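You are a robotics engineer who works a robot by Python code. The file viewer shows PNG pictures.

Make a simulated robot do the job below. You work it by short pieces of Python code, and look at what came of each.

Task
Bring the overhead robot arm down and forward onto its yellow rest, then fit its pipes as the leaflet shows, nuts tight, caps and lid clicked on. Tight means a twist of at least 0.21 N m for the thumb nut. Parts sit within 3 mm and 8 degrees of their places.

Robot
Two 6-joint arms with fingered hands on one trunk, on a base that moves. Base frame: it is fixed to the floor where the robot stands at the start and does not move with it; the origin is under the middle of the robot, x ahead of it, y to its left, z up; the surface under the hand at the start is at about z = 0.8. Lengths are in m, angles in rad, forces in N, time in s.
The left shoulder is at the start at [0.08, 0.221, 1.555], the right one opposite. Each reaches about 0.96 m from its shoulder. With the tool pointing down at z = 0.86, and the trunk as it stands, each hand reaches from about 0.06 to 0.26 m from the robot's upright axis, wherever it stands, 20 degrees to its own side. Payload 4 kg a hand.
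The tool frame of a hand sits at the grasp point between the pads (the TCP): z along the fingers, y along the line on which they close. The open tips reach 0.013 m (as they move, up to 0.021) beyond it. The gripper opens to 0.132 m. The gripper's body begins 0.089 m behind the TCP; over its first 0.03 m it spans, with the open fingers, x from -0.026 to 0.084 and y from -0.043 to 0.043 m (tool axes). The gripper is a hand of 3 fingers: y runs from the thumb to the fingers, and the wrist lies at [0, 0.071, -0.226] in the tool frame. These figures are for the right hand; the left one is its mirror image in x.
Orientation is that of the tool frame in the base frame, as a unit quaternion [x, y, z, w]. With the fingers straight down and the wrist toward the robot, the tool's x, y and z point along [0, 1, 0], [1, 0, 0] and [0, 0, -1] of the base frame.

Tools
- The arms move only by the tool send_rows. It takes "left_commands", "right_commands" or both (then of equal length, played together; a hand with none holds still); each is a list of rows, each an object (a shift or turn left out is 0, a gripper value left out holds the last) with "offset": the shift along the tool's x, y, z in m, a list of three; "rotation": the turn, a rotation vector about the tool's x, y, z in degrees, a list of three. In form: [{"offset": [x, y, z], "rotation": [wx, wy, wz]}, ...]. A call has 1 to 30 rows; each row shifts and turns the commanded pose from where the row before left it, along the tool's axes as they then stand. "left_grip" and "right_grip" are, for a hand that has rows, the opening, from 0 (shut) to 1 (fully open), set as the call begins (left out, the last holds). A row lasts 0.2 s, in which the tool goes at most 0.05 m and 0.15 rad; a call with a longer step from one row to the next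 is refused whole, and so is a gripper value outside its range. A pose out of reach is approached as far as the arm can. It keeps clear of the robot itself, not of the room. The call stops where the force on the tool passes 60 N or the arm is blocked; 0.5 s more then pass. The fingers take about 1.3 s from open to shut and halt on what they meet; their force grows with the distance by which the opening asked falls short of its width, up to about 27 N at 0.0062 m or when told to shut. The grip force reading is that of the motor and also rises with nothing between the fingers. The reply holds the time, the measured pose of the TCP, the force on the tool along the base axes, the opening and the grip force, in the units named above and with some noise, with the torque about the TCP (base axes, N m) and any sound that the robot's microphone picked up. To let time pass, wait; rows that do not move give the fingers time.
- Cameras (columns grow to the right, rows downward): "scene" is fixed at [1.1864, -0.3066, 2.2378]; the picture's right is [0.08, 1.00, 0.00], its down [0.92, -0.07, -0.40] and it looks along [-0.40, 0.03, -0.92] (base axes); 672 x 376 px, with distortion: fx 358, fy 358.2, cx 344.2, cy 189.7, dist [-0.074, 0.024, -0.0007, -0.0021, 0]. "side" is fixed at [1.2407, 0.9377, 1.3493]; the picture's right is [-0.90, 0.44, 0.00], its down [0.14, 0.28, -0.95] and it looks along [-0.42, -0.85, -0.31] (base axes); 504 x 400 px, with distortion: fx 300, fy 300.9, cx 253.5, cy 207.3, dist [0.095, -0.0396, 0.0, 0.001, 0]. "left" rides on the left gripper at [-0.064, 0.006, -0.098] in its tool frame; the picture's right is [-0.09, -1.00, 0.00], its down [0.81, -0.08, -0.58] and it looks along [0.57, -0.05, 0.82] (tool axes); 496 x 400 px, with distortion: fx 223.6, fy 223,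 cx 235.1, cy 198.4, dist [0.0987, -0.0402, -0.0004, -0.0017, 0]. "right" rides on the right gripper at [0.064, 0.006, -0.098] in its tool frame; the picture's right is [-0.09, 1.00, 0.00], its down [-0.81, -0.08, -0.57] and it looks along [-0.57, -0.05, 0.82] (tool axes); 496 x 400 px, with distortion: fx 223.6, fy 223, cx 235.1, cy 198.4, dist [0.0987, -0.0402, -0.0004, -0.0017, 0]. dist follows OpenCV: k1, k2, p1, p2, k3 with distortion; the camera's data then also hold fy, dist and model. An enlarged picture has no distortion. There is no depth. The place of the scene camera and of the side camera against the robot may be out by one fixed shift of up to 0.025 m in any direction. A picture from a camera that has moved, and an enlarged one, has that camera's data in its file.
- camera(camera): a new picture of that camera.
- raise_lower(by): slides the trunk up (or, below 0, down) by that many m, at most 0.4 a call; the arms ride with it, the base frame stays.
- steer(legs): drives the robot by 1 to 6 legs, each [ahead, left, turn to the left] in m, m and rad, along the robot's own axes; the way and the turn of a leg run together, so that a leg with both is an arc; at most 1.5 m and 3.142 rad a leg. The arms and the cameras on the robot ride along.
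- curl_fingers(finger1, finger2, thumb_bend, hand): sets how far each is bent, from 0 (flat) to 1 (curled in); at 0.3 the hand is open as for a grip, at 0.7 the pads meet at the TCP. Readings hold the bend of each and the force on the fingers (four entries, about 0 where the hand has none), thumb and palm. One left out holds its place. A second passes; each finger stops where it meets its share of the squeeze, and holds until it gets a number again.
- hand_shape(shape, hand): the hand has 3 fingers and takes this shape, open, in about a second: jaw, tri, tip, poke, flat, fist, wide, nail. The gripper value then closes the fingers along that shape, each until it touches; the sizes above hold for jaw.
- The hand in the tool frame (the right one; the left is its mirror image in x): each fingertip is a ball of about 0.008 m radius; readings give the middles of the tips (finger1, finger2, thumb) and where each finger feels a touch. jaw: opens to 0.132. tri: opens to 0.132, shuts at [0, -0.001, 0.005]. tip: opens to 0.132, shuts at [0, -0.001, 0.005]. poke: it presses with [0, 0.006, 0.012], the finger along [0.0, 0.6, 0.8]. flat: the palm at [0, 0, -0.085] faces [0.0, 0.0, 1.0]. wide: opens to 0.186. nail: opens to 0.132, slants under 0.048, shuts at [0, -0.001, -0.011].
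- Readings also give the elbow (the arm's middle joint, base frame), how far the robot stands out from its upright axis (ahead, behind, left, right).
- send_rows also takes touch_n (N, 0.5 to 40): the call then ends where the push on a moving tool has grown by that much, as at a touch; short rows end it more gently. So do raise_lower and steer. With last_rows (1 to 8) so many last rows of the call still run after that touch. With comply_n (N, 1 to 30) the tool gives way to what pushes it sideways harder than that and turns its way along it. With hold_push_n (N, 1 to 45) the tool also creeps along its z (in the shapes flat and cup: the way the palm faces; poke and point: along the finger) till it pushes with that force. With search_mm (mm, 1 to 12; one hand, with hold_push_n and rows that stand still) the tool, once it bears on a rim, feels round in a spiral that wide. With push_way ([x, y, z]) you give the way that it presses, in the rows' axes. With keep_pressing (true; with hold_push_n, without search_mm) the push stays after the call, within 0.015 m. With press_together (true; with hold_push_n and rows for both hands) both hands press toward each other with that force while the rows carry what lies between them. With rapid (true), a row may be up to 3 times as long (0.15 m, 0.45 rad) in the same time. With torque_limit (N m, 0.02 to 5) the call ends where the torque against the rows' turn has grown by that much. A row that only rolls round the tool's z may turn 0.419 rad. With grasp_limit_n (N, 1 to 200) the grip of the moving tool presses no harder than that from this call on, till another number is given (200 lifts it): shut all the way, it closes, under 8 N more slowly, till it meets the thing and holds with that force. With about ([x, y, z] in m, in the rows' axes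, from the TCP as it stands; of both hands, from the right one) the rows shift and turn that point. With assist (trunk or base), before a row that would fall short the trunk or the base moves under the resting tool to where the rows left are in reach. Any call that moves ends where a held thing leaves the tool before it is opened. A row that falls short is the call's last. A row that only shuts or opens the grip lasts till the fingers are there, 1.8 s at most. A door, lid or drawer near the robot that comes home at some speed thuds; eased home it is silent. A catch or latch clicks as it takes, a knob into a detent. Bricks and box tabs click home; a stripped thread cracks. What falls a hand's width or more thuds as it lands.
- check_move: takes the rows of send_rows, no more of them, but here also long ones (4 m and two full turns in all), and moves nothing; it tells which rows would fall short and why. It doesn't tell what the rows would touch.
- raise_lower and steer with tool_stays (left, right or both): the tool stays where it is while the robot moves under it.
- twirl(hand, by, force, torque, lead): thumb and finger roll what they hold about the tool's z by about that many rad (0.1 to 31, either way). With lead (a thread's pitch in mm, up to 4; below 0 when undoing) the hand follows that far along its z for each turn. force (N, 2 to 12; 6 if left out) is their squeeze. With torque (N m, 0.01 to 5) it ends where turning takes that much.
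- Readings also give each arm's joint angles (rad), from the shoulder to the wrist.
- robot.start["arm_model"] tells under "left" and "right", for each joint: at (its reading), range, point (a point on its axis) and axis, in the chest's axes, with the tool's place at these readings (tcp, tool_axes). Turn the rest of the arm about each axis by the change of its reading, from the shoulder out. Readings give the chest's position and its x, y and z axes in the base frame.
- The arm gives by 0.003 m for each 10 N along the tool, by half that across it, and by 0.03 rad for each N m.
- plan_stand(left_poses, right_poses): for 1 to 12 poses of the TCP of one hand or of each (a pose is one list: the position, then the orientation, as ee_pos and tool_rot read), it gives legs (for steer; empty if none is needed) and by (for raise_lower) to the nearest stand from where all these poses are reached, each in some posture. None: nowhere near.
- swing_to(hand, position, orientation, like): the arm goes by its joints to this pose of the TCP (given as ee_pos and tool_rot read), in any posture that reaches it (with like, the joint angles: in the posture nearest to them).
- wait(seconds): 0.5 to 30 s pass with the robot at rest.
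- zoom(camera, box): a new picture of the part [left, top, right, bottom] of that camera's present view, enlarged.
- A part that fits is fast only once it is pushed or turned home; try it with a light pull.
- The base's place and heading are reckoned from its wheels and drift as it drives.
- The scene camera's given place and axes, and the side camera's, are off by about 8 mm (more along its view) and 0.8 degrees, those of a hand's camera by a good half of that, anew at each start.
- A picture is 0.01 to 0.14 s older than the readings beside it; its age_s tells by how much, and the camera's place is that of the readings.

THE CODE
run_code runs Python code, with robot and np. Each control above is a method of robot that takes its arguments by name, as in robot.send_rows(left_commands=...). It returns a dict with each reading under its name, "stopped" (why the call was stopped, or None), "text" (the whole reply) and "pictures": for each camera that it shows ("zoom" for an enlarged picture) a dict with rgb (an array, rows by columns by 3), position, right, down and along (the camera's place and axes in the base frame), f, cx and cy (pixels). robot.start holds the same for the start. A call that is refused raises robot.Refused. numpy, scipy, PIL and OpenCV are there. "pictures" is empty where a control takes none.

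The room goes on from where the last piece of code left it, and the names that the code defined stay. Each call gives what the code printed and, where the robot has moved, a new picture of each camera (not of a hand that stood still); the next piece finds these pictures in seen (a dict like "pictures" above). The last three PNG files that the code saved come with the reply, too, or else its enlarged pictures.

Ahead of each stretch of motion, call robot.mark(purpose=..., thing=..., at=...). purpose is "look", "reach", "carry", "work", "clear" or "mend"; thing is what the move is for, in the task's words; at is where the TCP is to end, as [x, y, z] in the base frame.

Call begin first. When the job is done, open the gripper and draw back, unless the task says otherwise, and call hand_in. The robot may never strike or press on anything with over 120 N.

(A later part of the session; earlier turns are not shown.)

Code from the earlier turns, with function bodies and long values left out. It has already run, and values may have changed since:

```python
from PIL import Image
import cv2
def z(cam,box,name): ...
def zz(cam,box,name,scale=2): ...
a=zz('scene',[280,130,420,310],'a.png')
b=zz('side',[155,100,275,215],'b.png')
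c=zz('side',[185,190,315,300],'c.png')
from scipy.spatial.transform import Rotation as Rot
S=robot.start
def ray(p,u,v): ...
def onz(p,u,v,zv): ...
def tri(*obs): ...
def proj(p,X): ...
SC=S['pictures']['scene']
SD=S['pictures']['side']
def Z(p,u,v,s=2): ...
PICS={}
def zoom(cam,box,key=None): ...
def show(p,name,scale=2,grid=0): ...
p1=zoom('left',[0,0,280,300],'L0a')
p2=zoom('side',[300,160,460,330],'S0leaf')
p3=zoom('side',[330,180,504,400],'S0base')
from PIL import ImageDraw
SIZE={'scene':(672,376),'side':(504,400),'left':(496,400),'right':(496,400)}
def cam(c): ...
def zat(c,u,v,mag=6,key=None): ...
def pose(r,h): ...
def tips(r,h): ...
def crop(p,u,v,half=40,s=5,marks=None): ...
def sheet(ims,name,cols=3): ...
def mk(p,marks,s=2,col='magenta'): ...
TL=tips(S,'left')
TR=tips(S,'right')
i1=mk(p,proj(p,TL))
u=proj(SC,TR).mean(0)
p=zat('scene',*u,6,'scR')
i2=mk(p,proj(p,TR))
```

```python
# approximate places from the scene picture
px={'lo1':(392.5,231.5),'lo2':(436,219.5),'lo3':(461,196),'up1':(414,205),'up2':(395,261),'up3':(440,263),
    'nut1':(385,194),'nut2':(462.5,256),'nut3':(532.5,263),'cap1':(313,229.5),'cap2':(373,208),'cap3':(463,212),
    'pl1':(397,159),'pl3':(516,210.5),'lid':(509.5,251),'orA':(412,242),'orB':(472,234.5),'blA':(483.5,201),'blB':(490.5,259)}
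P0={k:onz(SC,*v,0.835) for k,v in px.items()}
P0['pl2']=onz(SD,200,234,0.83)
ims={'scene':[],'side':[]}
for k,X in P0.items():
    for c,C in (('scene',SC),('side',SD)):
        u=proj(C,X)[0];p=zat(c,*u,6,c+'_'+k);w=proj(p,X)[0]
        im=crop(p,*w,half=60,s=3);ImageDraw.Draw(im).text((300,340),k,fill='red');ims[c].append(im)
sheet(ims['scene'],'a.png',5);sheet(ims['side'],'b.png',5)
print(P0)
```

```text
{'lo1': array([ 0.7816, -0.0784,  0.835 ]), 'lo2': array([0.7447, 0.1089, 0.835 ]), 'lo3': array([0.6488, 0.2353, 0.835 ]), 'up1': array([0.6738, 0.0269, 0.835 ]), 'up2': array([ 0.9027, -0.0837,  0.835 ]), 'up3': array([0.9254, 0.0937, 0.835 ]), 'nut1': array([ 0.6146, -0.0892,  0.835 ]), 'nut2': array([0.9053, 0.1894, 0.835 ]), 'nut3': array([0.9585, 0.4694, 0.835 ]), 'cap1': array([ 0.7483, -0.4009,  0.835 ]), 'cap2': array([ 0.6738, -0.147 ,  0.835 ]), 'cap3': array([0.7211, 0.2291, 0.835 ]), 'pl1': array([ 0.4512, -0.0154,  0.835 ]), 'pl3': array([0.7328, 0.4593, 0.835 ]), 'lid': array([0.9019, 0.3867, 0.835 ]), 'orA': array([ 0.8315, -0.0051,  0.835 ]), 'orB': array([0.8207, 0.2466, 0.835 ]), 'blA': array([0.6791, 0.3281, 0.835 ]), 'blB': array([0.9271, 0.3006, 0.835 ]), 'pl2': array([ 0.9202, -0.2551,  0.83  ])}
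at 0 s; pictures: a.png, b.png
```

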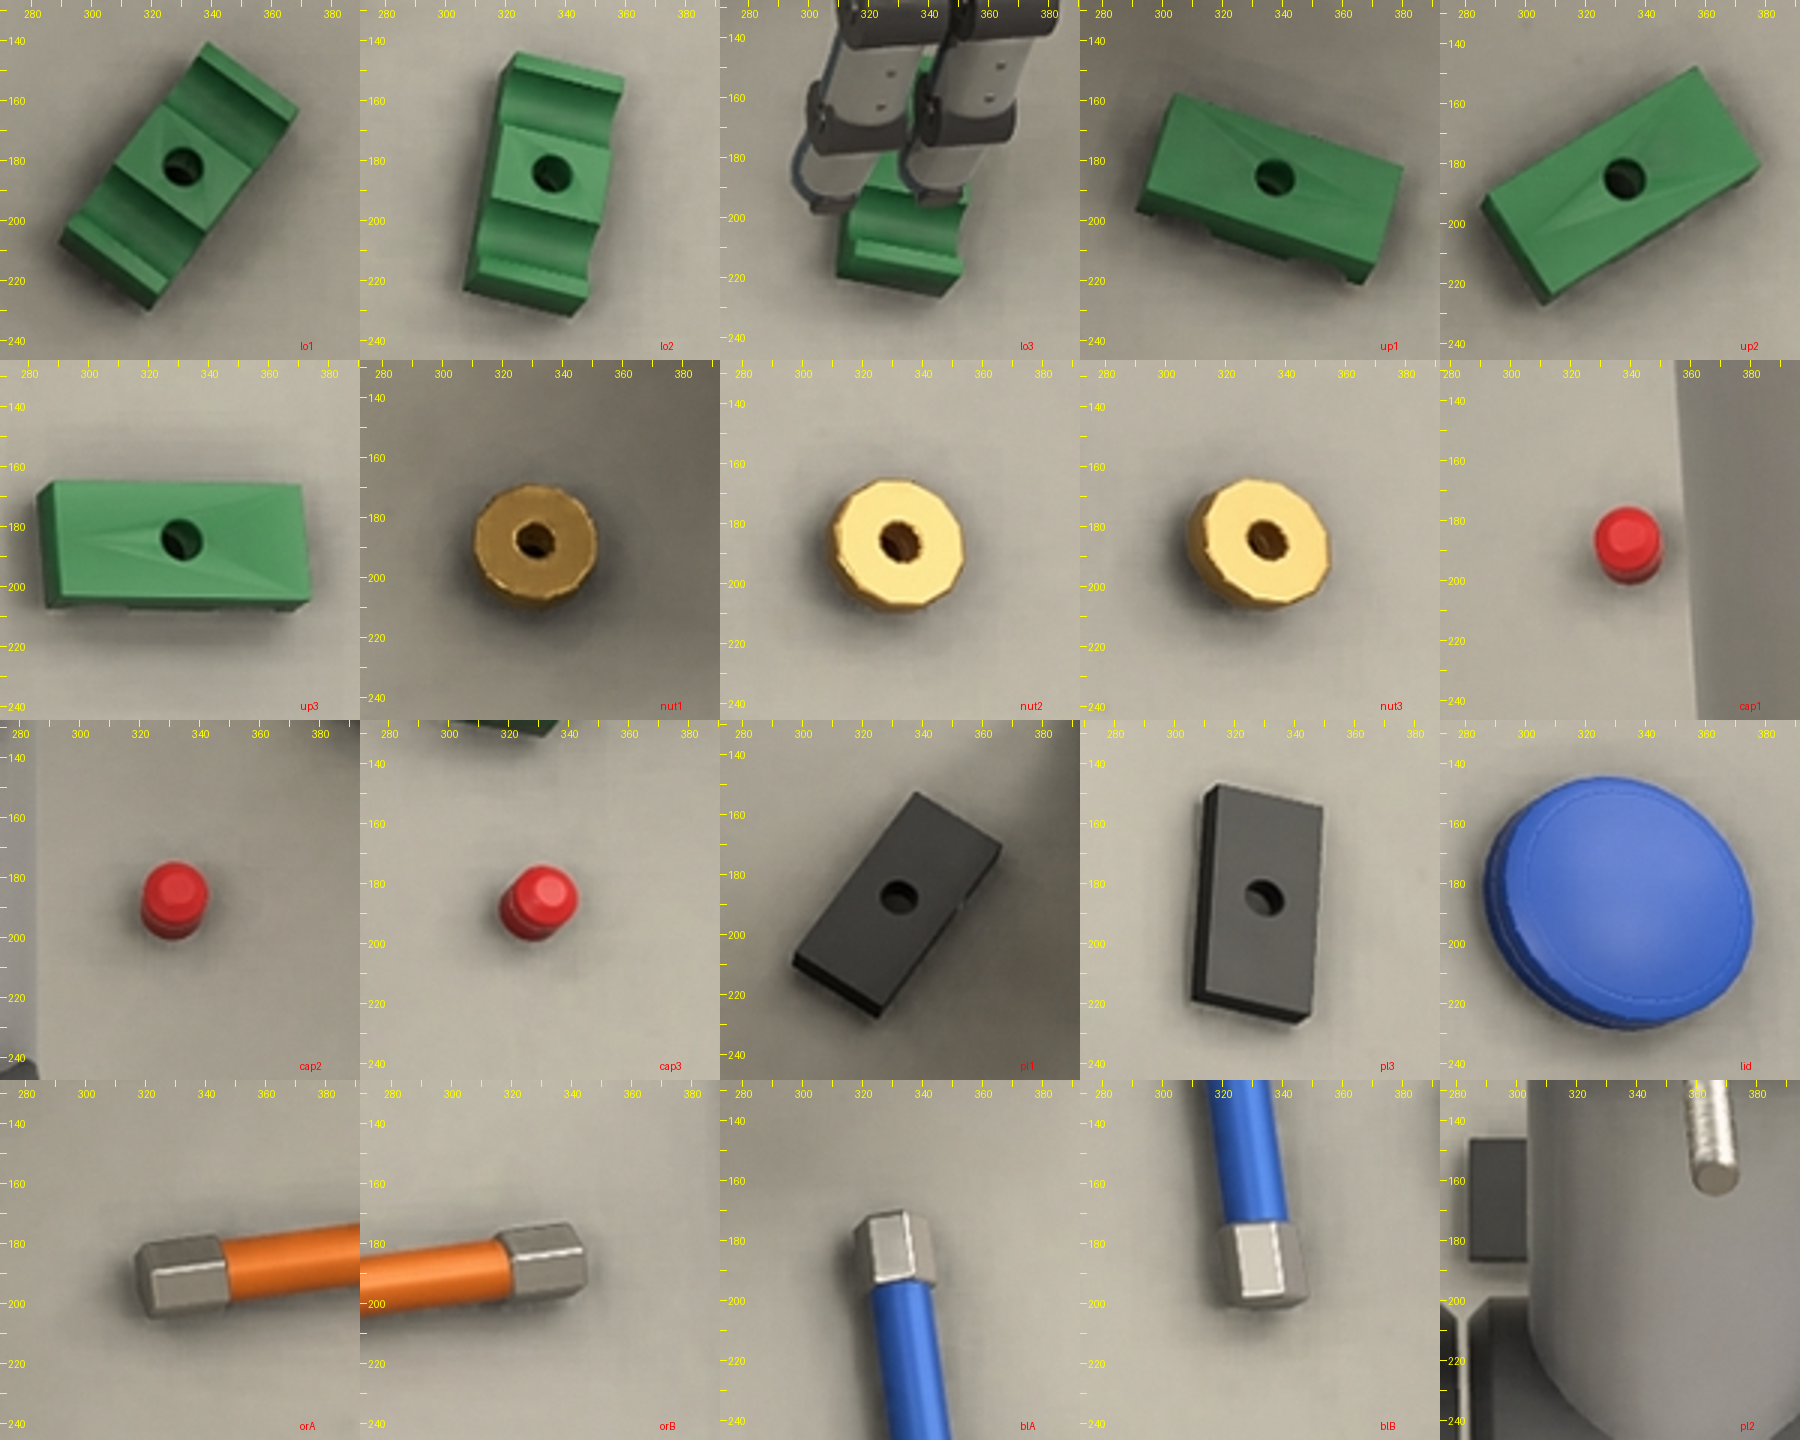

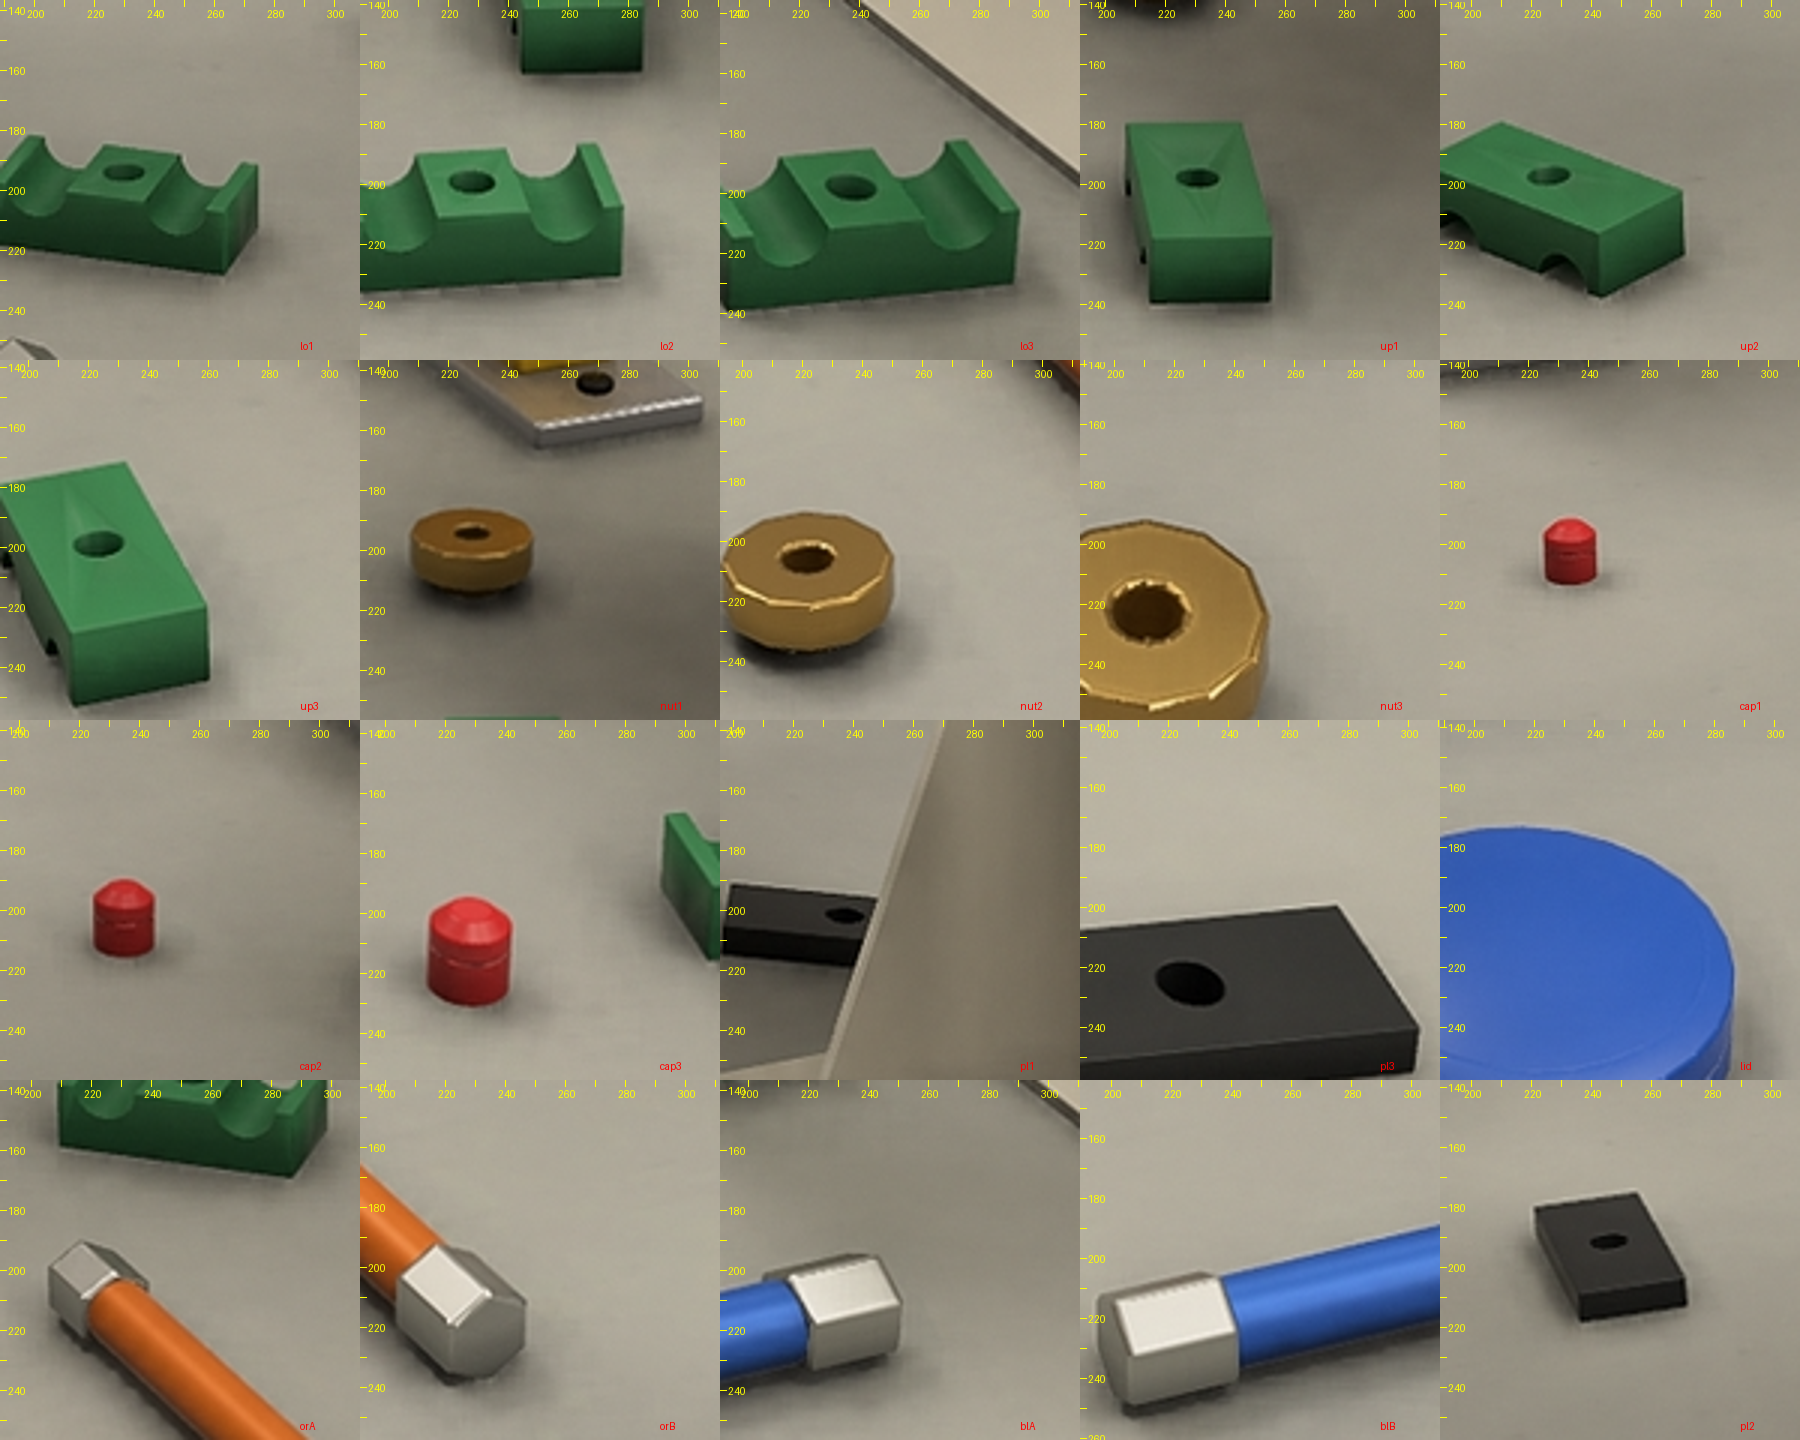

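```python
OBS=[]  # (pic,u,v,name,sigma_px)
keys=list(P0.keys())
def from_sheet(c,C,X,Y):
    k=keys[(Y//360)*5+X//360];p=PICS[c+'_'+k];w=proj(p,P0[k])[0]
    return p,(X%360+.5)/3-.5+int(w[0])-60,(Y%360+.5)/3-.5+int(w[1])-60,k
for X,Y in [(183,167),(552,173),(1274,177),(1625,179),(181,540),(535,540),(900,542),(1267,540),(1627,535),(175,887),(549,891),(899,897),(1265,898)]:
    OBS.append((*from_sheet('scene',SC,X,Y),0.6))
for X,Y in [(123,172),(471,182),(850,187),(1197,178),(1549,176),(98,543),(472,531),(806,557),(1148,611),(1570,523),(124,884),(468,904),(845,915),(1190,984),(1609,1241)]:
    OBS.append((*from_sheet('side',SD,X,Y),0.6))
def ob(p,u,v,name,sig=0.7,s=2): OBS.append((p,(u+.5)/s-.5,(v+.5)/s-.5,name,sig))
FIX={'Lf1':TL[0],'Lf2':TL[1],'Lth':TL[2],'Rf1':TR[0],'Rf2':TR[1],'Rth':TR[2]}
for k,u,v,n in [('sdL',295,333,'Lf1'),('sdL',345,361,'Lf2'),('sdL',756,257,'Lth'),('sdR',360,335,'Rf2'),('sdR',384,348,'Rf1'),('sdR',680,299,'Rth'),
                ('scL',638,470,'Lf1'),('scL',711,464,'Lf2'),('scL',580,48,'Lth'),('scR',612,470,'Rf2'),('scR',684,465,'Rf1')]: ob(PICS[k],u,v,n,2.0)
for u,v,n in [(408,104,'lo2'),(59,282,'nut2'),(658,436,'lo3'),(521,704,'pl3'),(506,405,'cap3')]: ob(PICS['L0a'],u,v,n,0.7)
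a['cam']='scene';b['cam']='side';c_=None
for (u,v),(u2,v2),n in [((702,293),(503,108),'st1'),((702,428),(377,229),'st2'),((702,558),(247,352),'st3')]:
    ob(a,u,v,n,1.0);ob(b,u2,v2,n,1.5)
ims=[]
for cname in ('left','right'):
    C=S['pictures'][cname];T=tips(S,cname)
    for j in (0,2):
        u=proj(C,T[j])[0];p=zat(cname,*u,3,cname+'tip%d'%j);ims.append(mk(p,proj(p,T),2))
sheet(ims,'a.png',2)
p=zoom('right',[270,20,496,300],'R0a');show(p,'b.png')
ims=[mk(zat('scene',252,227,6,'scPost'),[]),mk(zat('side',215,205,6,'sdPost'),[])]
sheet(ims,'c.png',1)
```

```text
at 0 s; pictures: a.png, b.png, c.png
```

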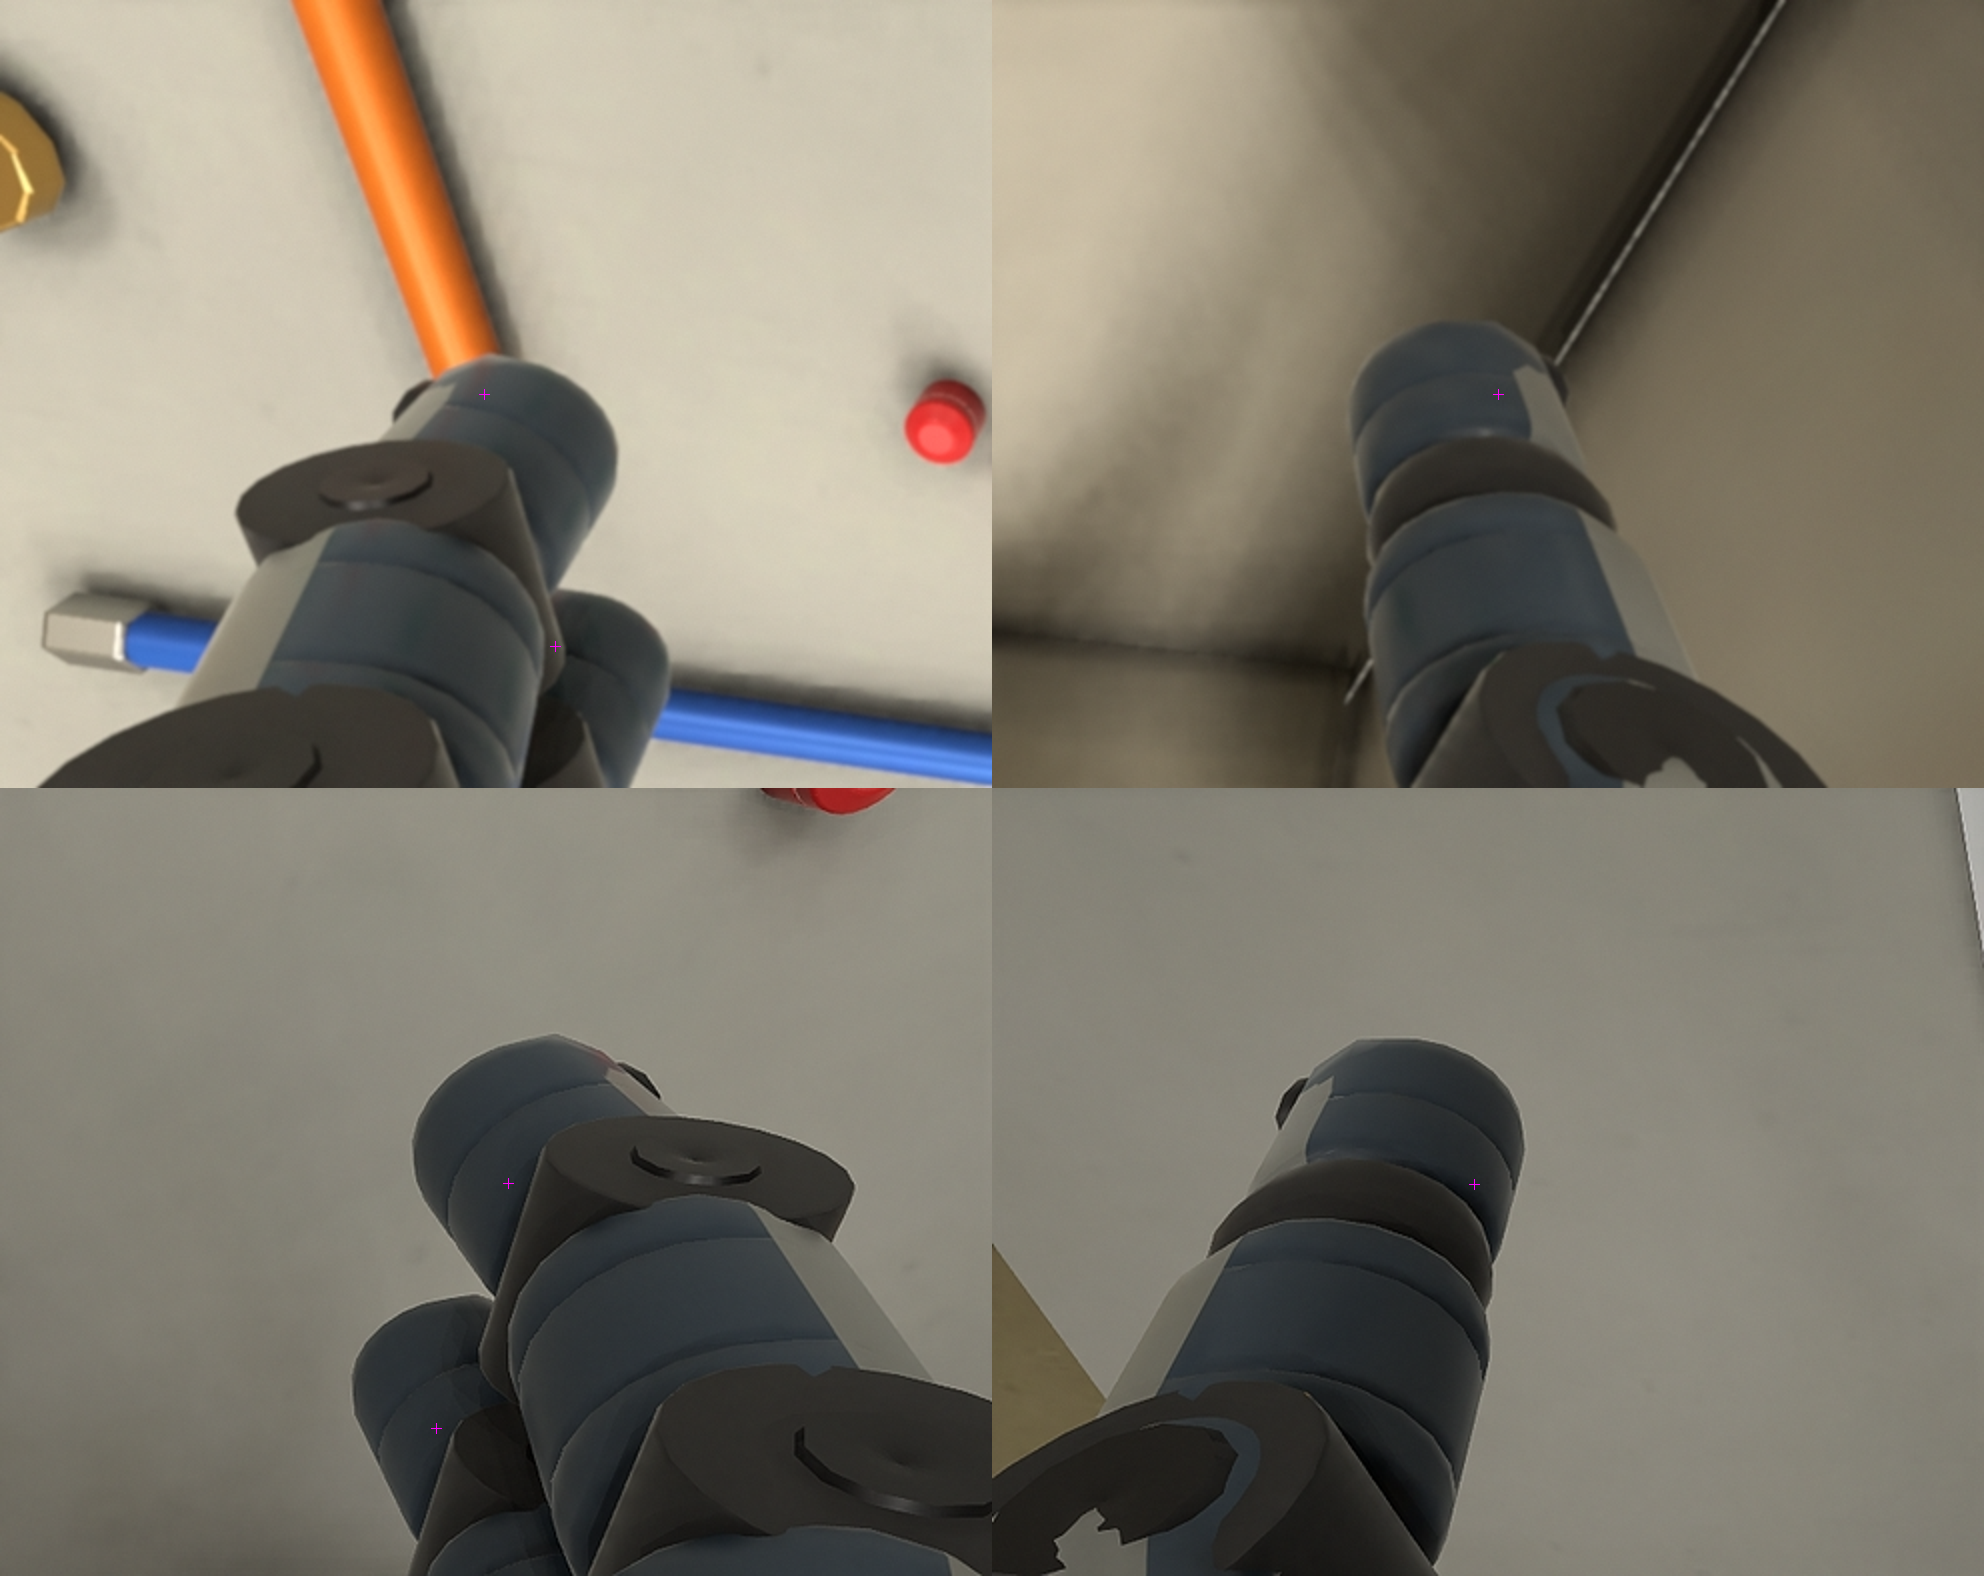

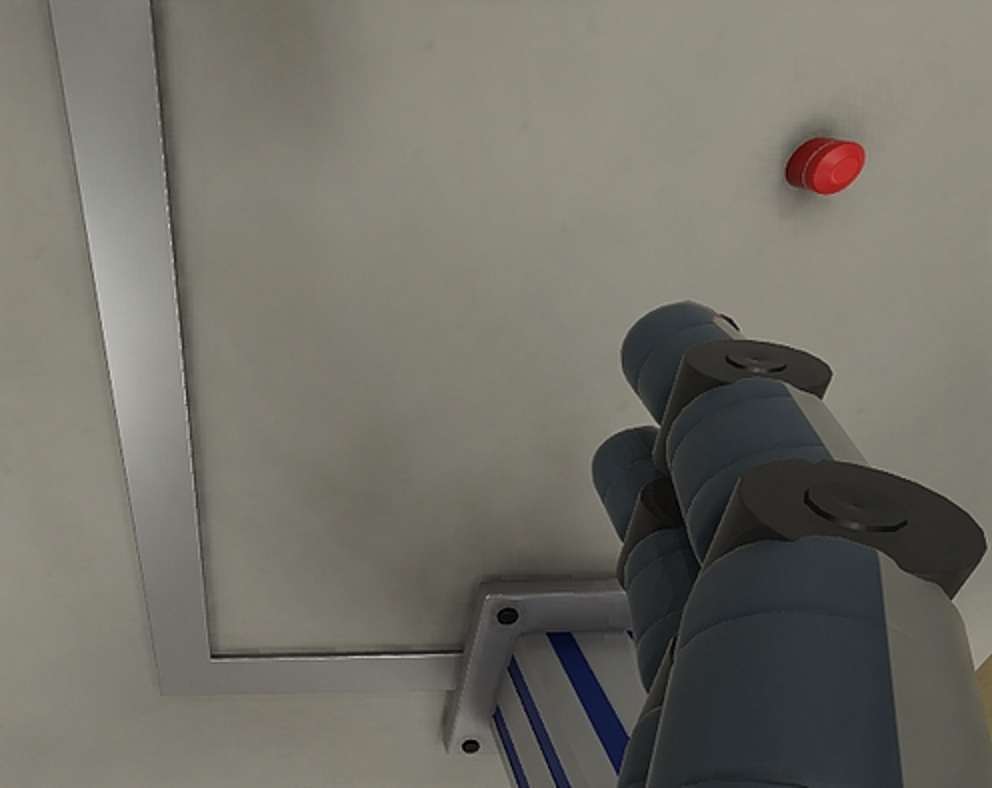

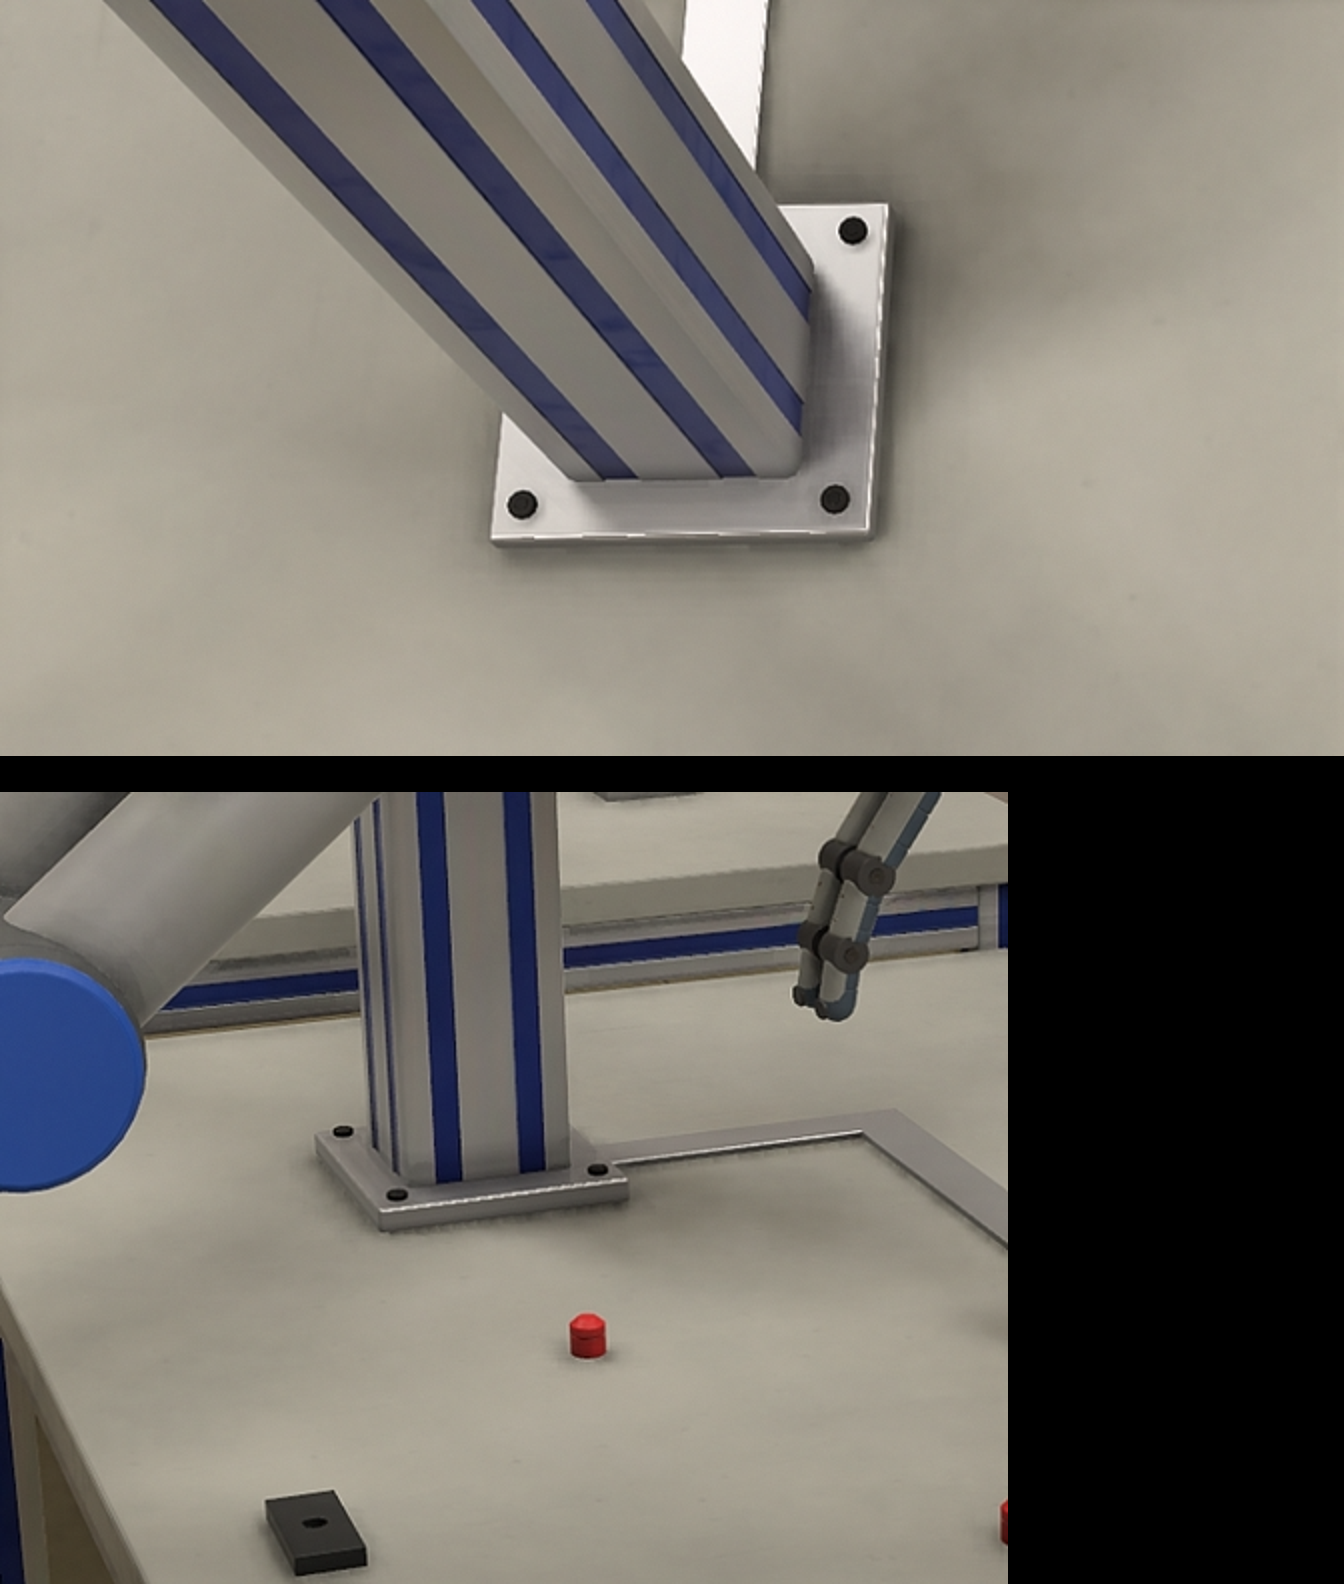

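```python
from scipy.optimize import least_squares
for k,u,v,n in [('scPost',852,230,'sA'),('scPost',834,498,'sB'),('scPost',522,503,'sC'),('sdPost',598,377,'sA'),('sdPost',397,403,'sB'),('sdPost',343,339,'sC'),
                ('R0a',508,616,'sA'),('R0a',471,746,'sD'),('R0a',841,166,'cap1'),('R0a',210,657,'cin'),('R0a',162,695,'cout'),('scR',90,364,'cin'),('scR',14,293,'cout'),('sdPost',862,339,'cin'),('sdPost',896,317,'cout')]:
    ob(PICS[k],u,v,n,0.8)
for k,u,v,n in [('lefttip0',520,447,'Lf1'),('lefttip0',588,665,'Lf2'),('lefttip2',450,405,'Lth'),('righttip0',520,345,'Rf1'),('righttip0',440,590,'Rf2'),('righttip2',433,345,'Rth')]: ob(PICS[k],u,v,n,6)
CAMS=['scene','side','left','right']
CORR={c:np.zeros(6) for c in CAMS}
def cor(p,corr=None):
    x=(CORR if corr is None else corr)[p['cam']]
    R=np.stack([p['right'],p['down'],p['along']],1)
    U,_,Vt=np.linalg.svd(R);R=U@Vt
    q=dict(p);q['position']=np.array(p['position'])+R@x[:3]
    R2=R@Rot.from_rotvec(x[3:]).as_matrix()
    q['right'],q['down'],q['along']=R2.T
    return q
LM={}
SAMEZ=[['lo1','lo2','lo3'],['up1','up2','up3'],['nut1','nut2','nut3'],['cap1','cap2','cap3'],['pl1','pl2','pl3'],['sA','sB','sC','sD'],['cin','cout']]
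def BA(verbose=True):
    names=sorted({o[3] for o in OBS if o[3] not in FIX})
    x0=[CORR[c] for c in CAMS]
    for n in names:
        if n not in LM:
            oo=[(cor(o[0]),o[1],o[2]) for o in OBS if o[3]==n]
            LM[n]=tri(*oo)[0] if len(oo)>1 else onz(*oo[0],0.81)
        x0.append(LM[n])
    x0=np.concatenate(x0)
    def unpack(x):
        return {c:x[6*i:6*i+6] for i,c in enumerate(CAMS)},{**FIX,**{n:x[24+3*i:27+3*i] for i,n in enumerate(names)}}
    def f(x):
        C,L=unpack(x);r=[];cache={}
        for p,u,v,n,s in OBS:
            if id(p) not in cache: cache[id(p)]=cor(p,C)
            r+=list((proj(cache[id(p)],L[n])[0]-[u,v])/s)
        for c in CAMS:
            st,sr=(0.02,0.012) if c in('scene','side') else (0.004,0.007)
            r+=list(C[c][:3]/st)+list(C[c][3:]/sr)
        for g in SAMEZ:
            zs=np.array([L[n][2] for n in g if n in L]);r+=list((zs-zs.mean())/0.0002)
        return np.array(r)
    s=least_squares(f,x0,loss='soft_l1',x_scale=0.01)
    C,L=unpack(s.x);CORR.update(C);LM.update({n:L[n] for n in names})
    if verbose:
        r=f(s.x)
        for i,o in enumerate(OBS):
            if np.abs(r[2*i:2*i+2]).max()>1.5: print(o[0]['cam'],o[3],r[2*i:2*i+2]*o[4])
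        print('rms',np.sqrt(np.mean(r**2)));print(CORR)
    return s
s=BA()
for n,v in LM.items(): print(n,v)
```

```text
scene cap3 [-0.9758 -0.0081]
rms 0.4083177031527476
{'scene': array([ 0.0012, -0.0035,  0.0194, -0.014 ,  0.0066,  0.0002]), 'side': array([ 0.0118,  0.0112, -0.0001, -0.0108, -0.0002,  0.0022]), 'left': array([ 0.0012, -0.0011, -0.007 ,  0.0064, -0.0009,  0.0037]), 'right': array([ 0.0013,  0.0044,  0.0044,  0.0019,  0.0061, -0.0003])}
cap1 [ 0.7573 -0.3889  0.8172]
cap2 [ 0.6819 -0.1384  0.8172]
cap3 [0.7298 0.2401 0.8173]
cin [ 0.5316 -0.6091  0.8042]
cout [ 0.5009 -0.6369  0.8042]
lo1 [ 0.7893 -0.0681  0.8172]
lo2 [0.7545 0.121  0.8172]
lo3 [0.6557 0.2491 0.8172]
nut1 [ 0.6254 -0.0812  0.8152]
nut2 [0.9159 0.1989 0.8152]
nut3 [0.9688 0.4826 0.8151]
pl1 [ 0.4596 -0.0048  0.8091]
pl2 [ 0.9148 -0.25    0.8091]
pl3 [0.741  0.4742 0.8091]
sA [ 0.6815 -0.5798  0.815 ]
sB [ 0.7774 -0.5853  0.815 ]
sC [ 0.7711 -0.6912  0.815 ]
sD [ 0.6751 -0.6862  0.815 ]
st1 [ 0.8259 -0.2347  1.2958]
st2 [ 0.9011 -0.2392  1.2318]
st3 [ 0.978  -0.2438  1.1674]
up1 [0.6843 0.0396 0.8169]
up2 [ 0.9123 -0.0737  0.8169]
up3 [0.9349 0.1031 0.8169]
at 0 s; pictures: none, as the robot has not moved
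```

```python
SC['cam']='scene';SD['cam']='side'
i1=mk(zat('side',232,105,4,'sdSh'),[]);i2=mk(zat('side',185,180,5,'sdEl'),[]);i3=mk(zat('side',240,135,6,'sdWr'),[]);i4=mk(zat('side',278,210,6,'sdRest'),[])
sheet([i1,i2,i3,i4],'a.png',2)
i1=mk(zat('scene',345,170,6,'scSh'),[]);i2=mk(zat('scene',345,272,6,'scEl'),[])
sheet([i1,i2],'b.png',1)
show(zoom('side',[130,20,330,180],'sdTop'),'c.png')
```

```text
at 0 s; pictures: b.png, c.png
```

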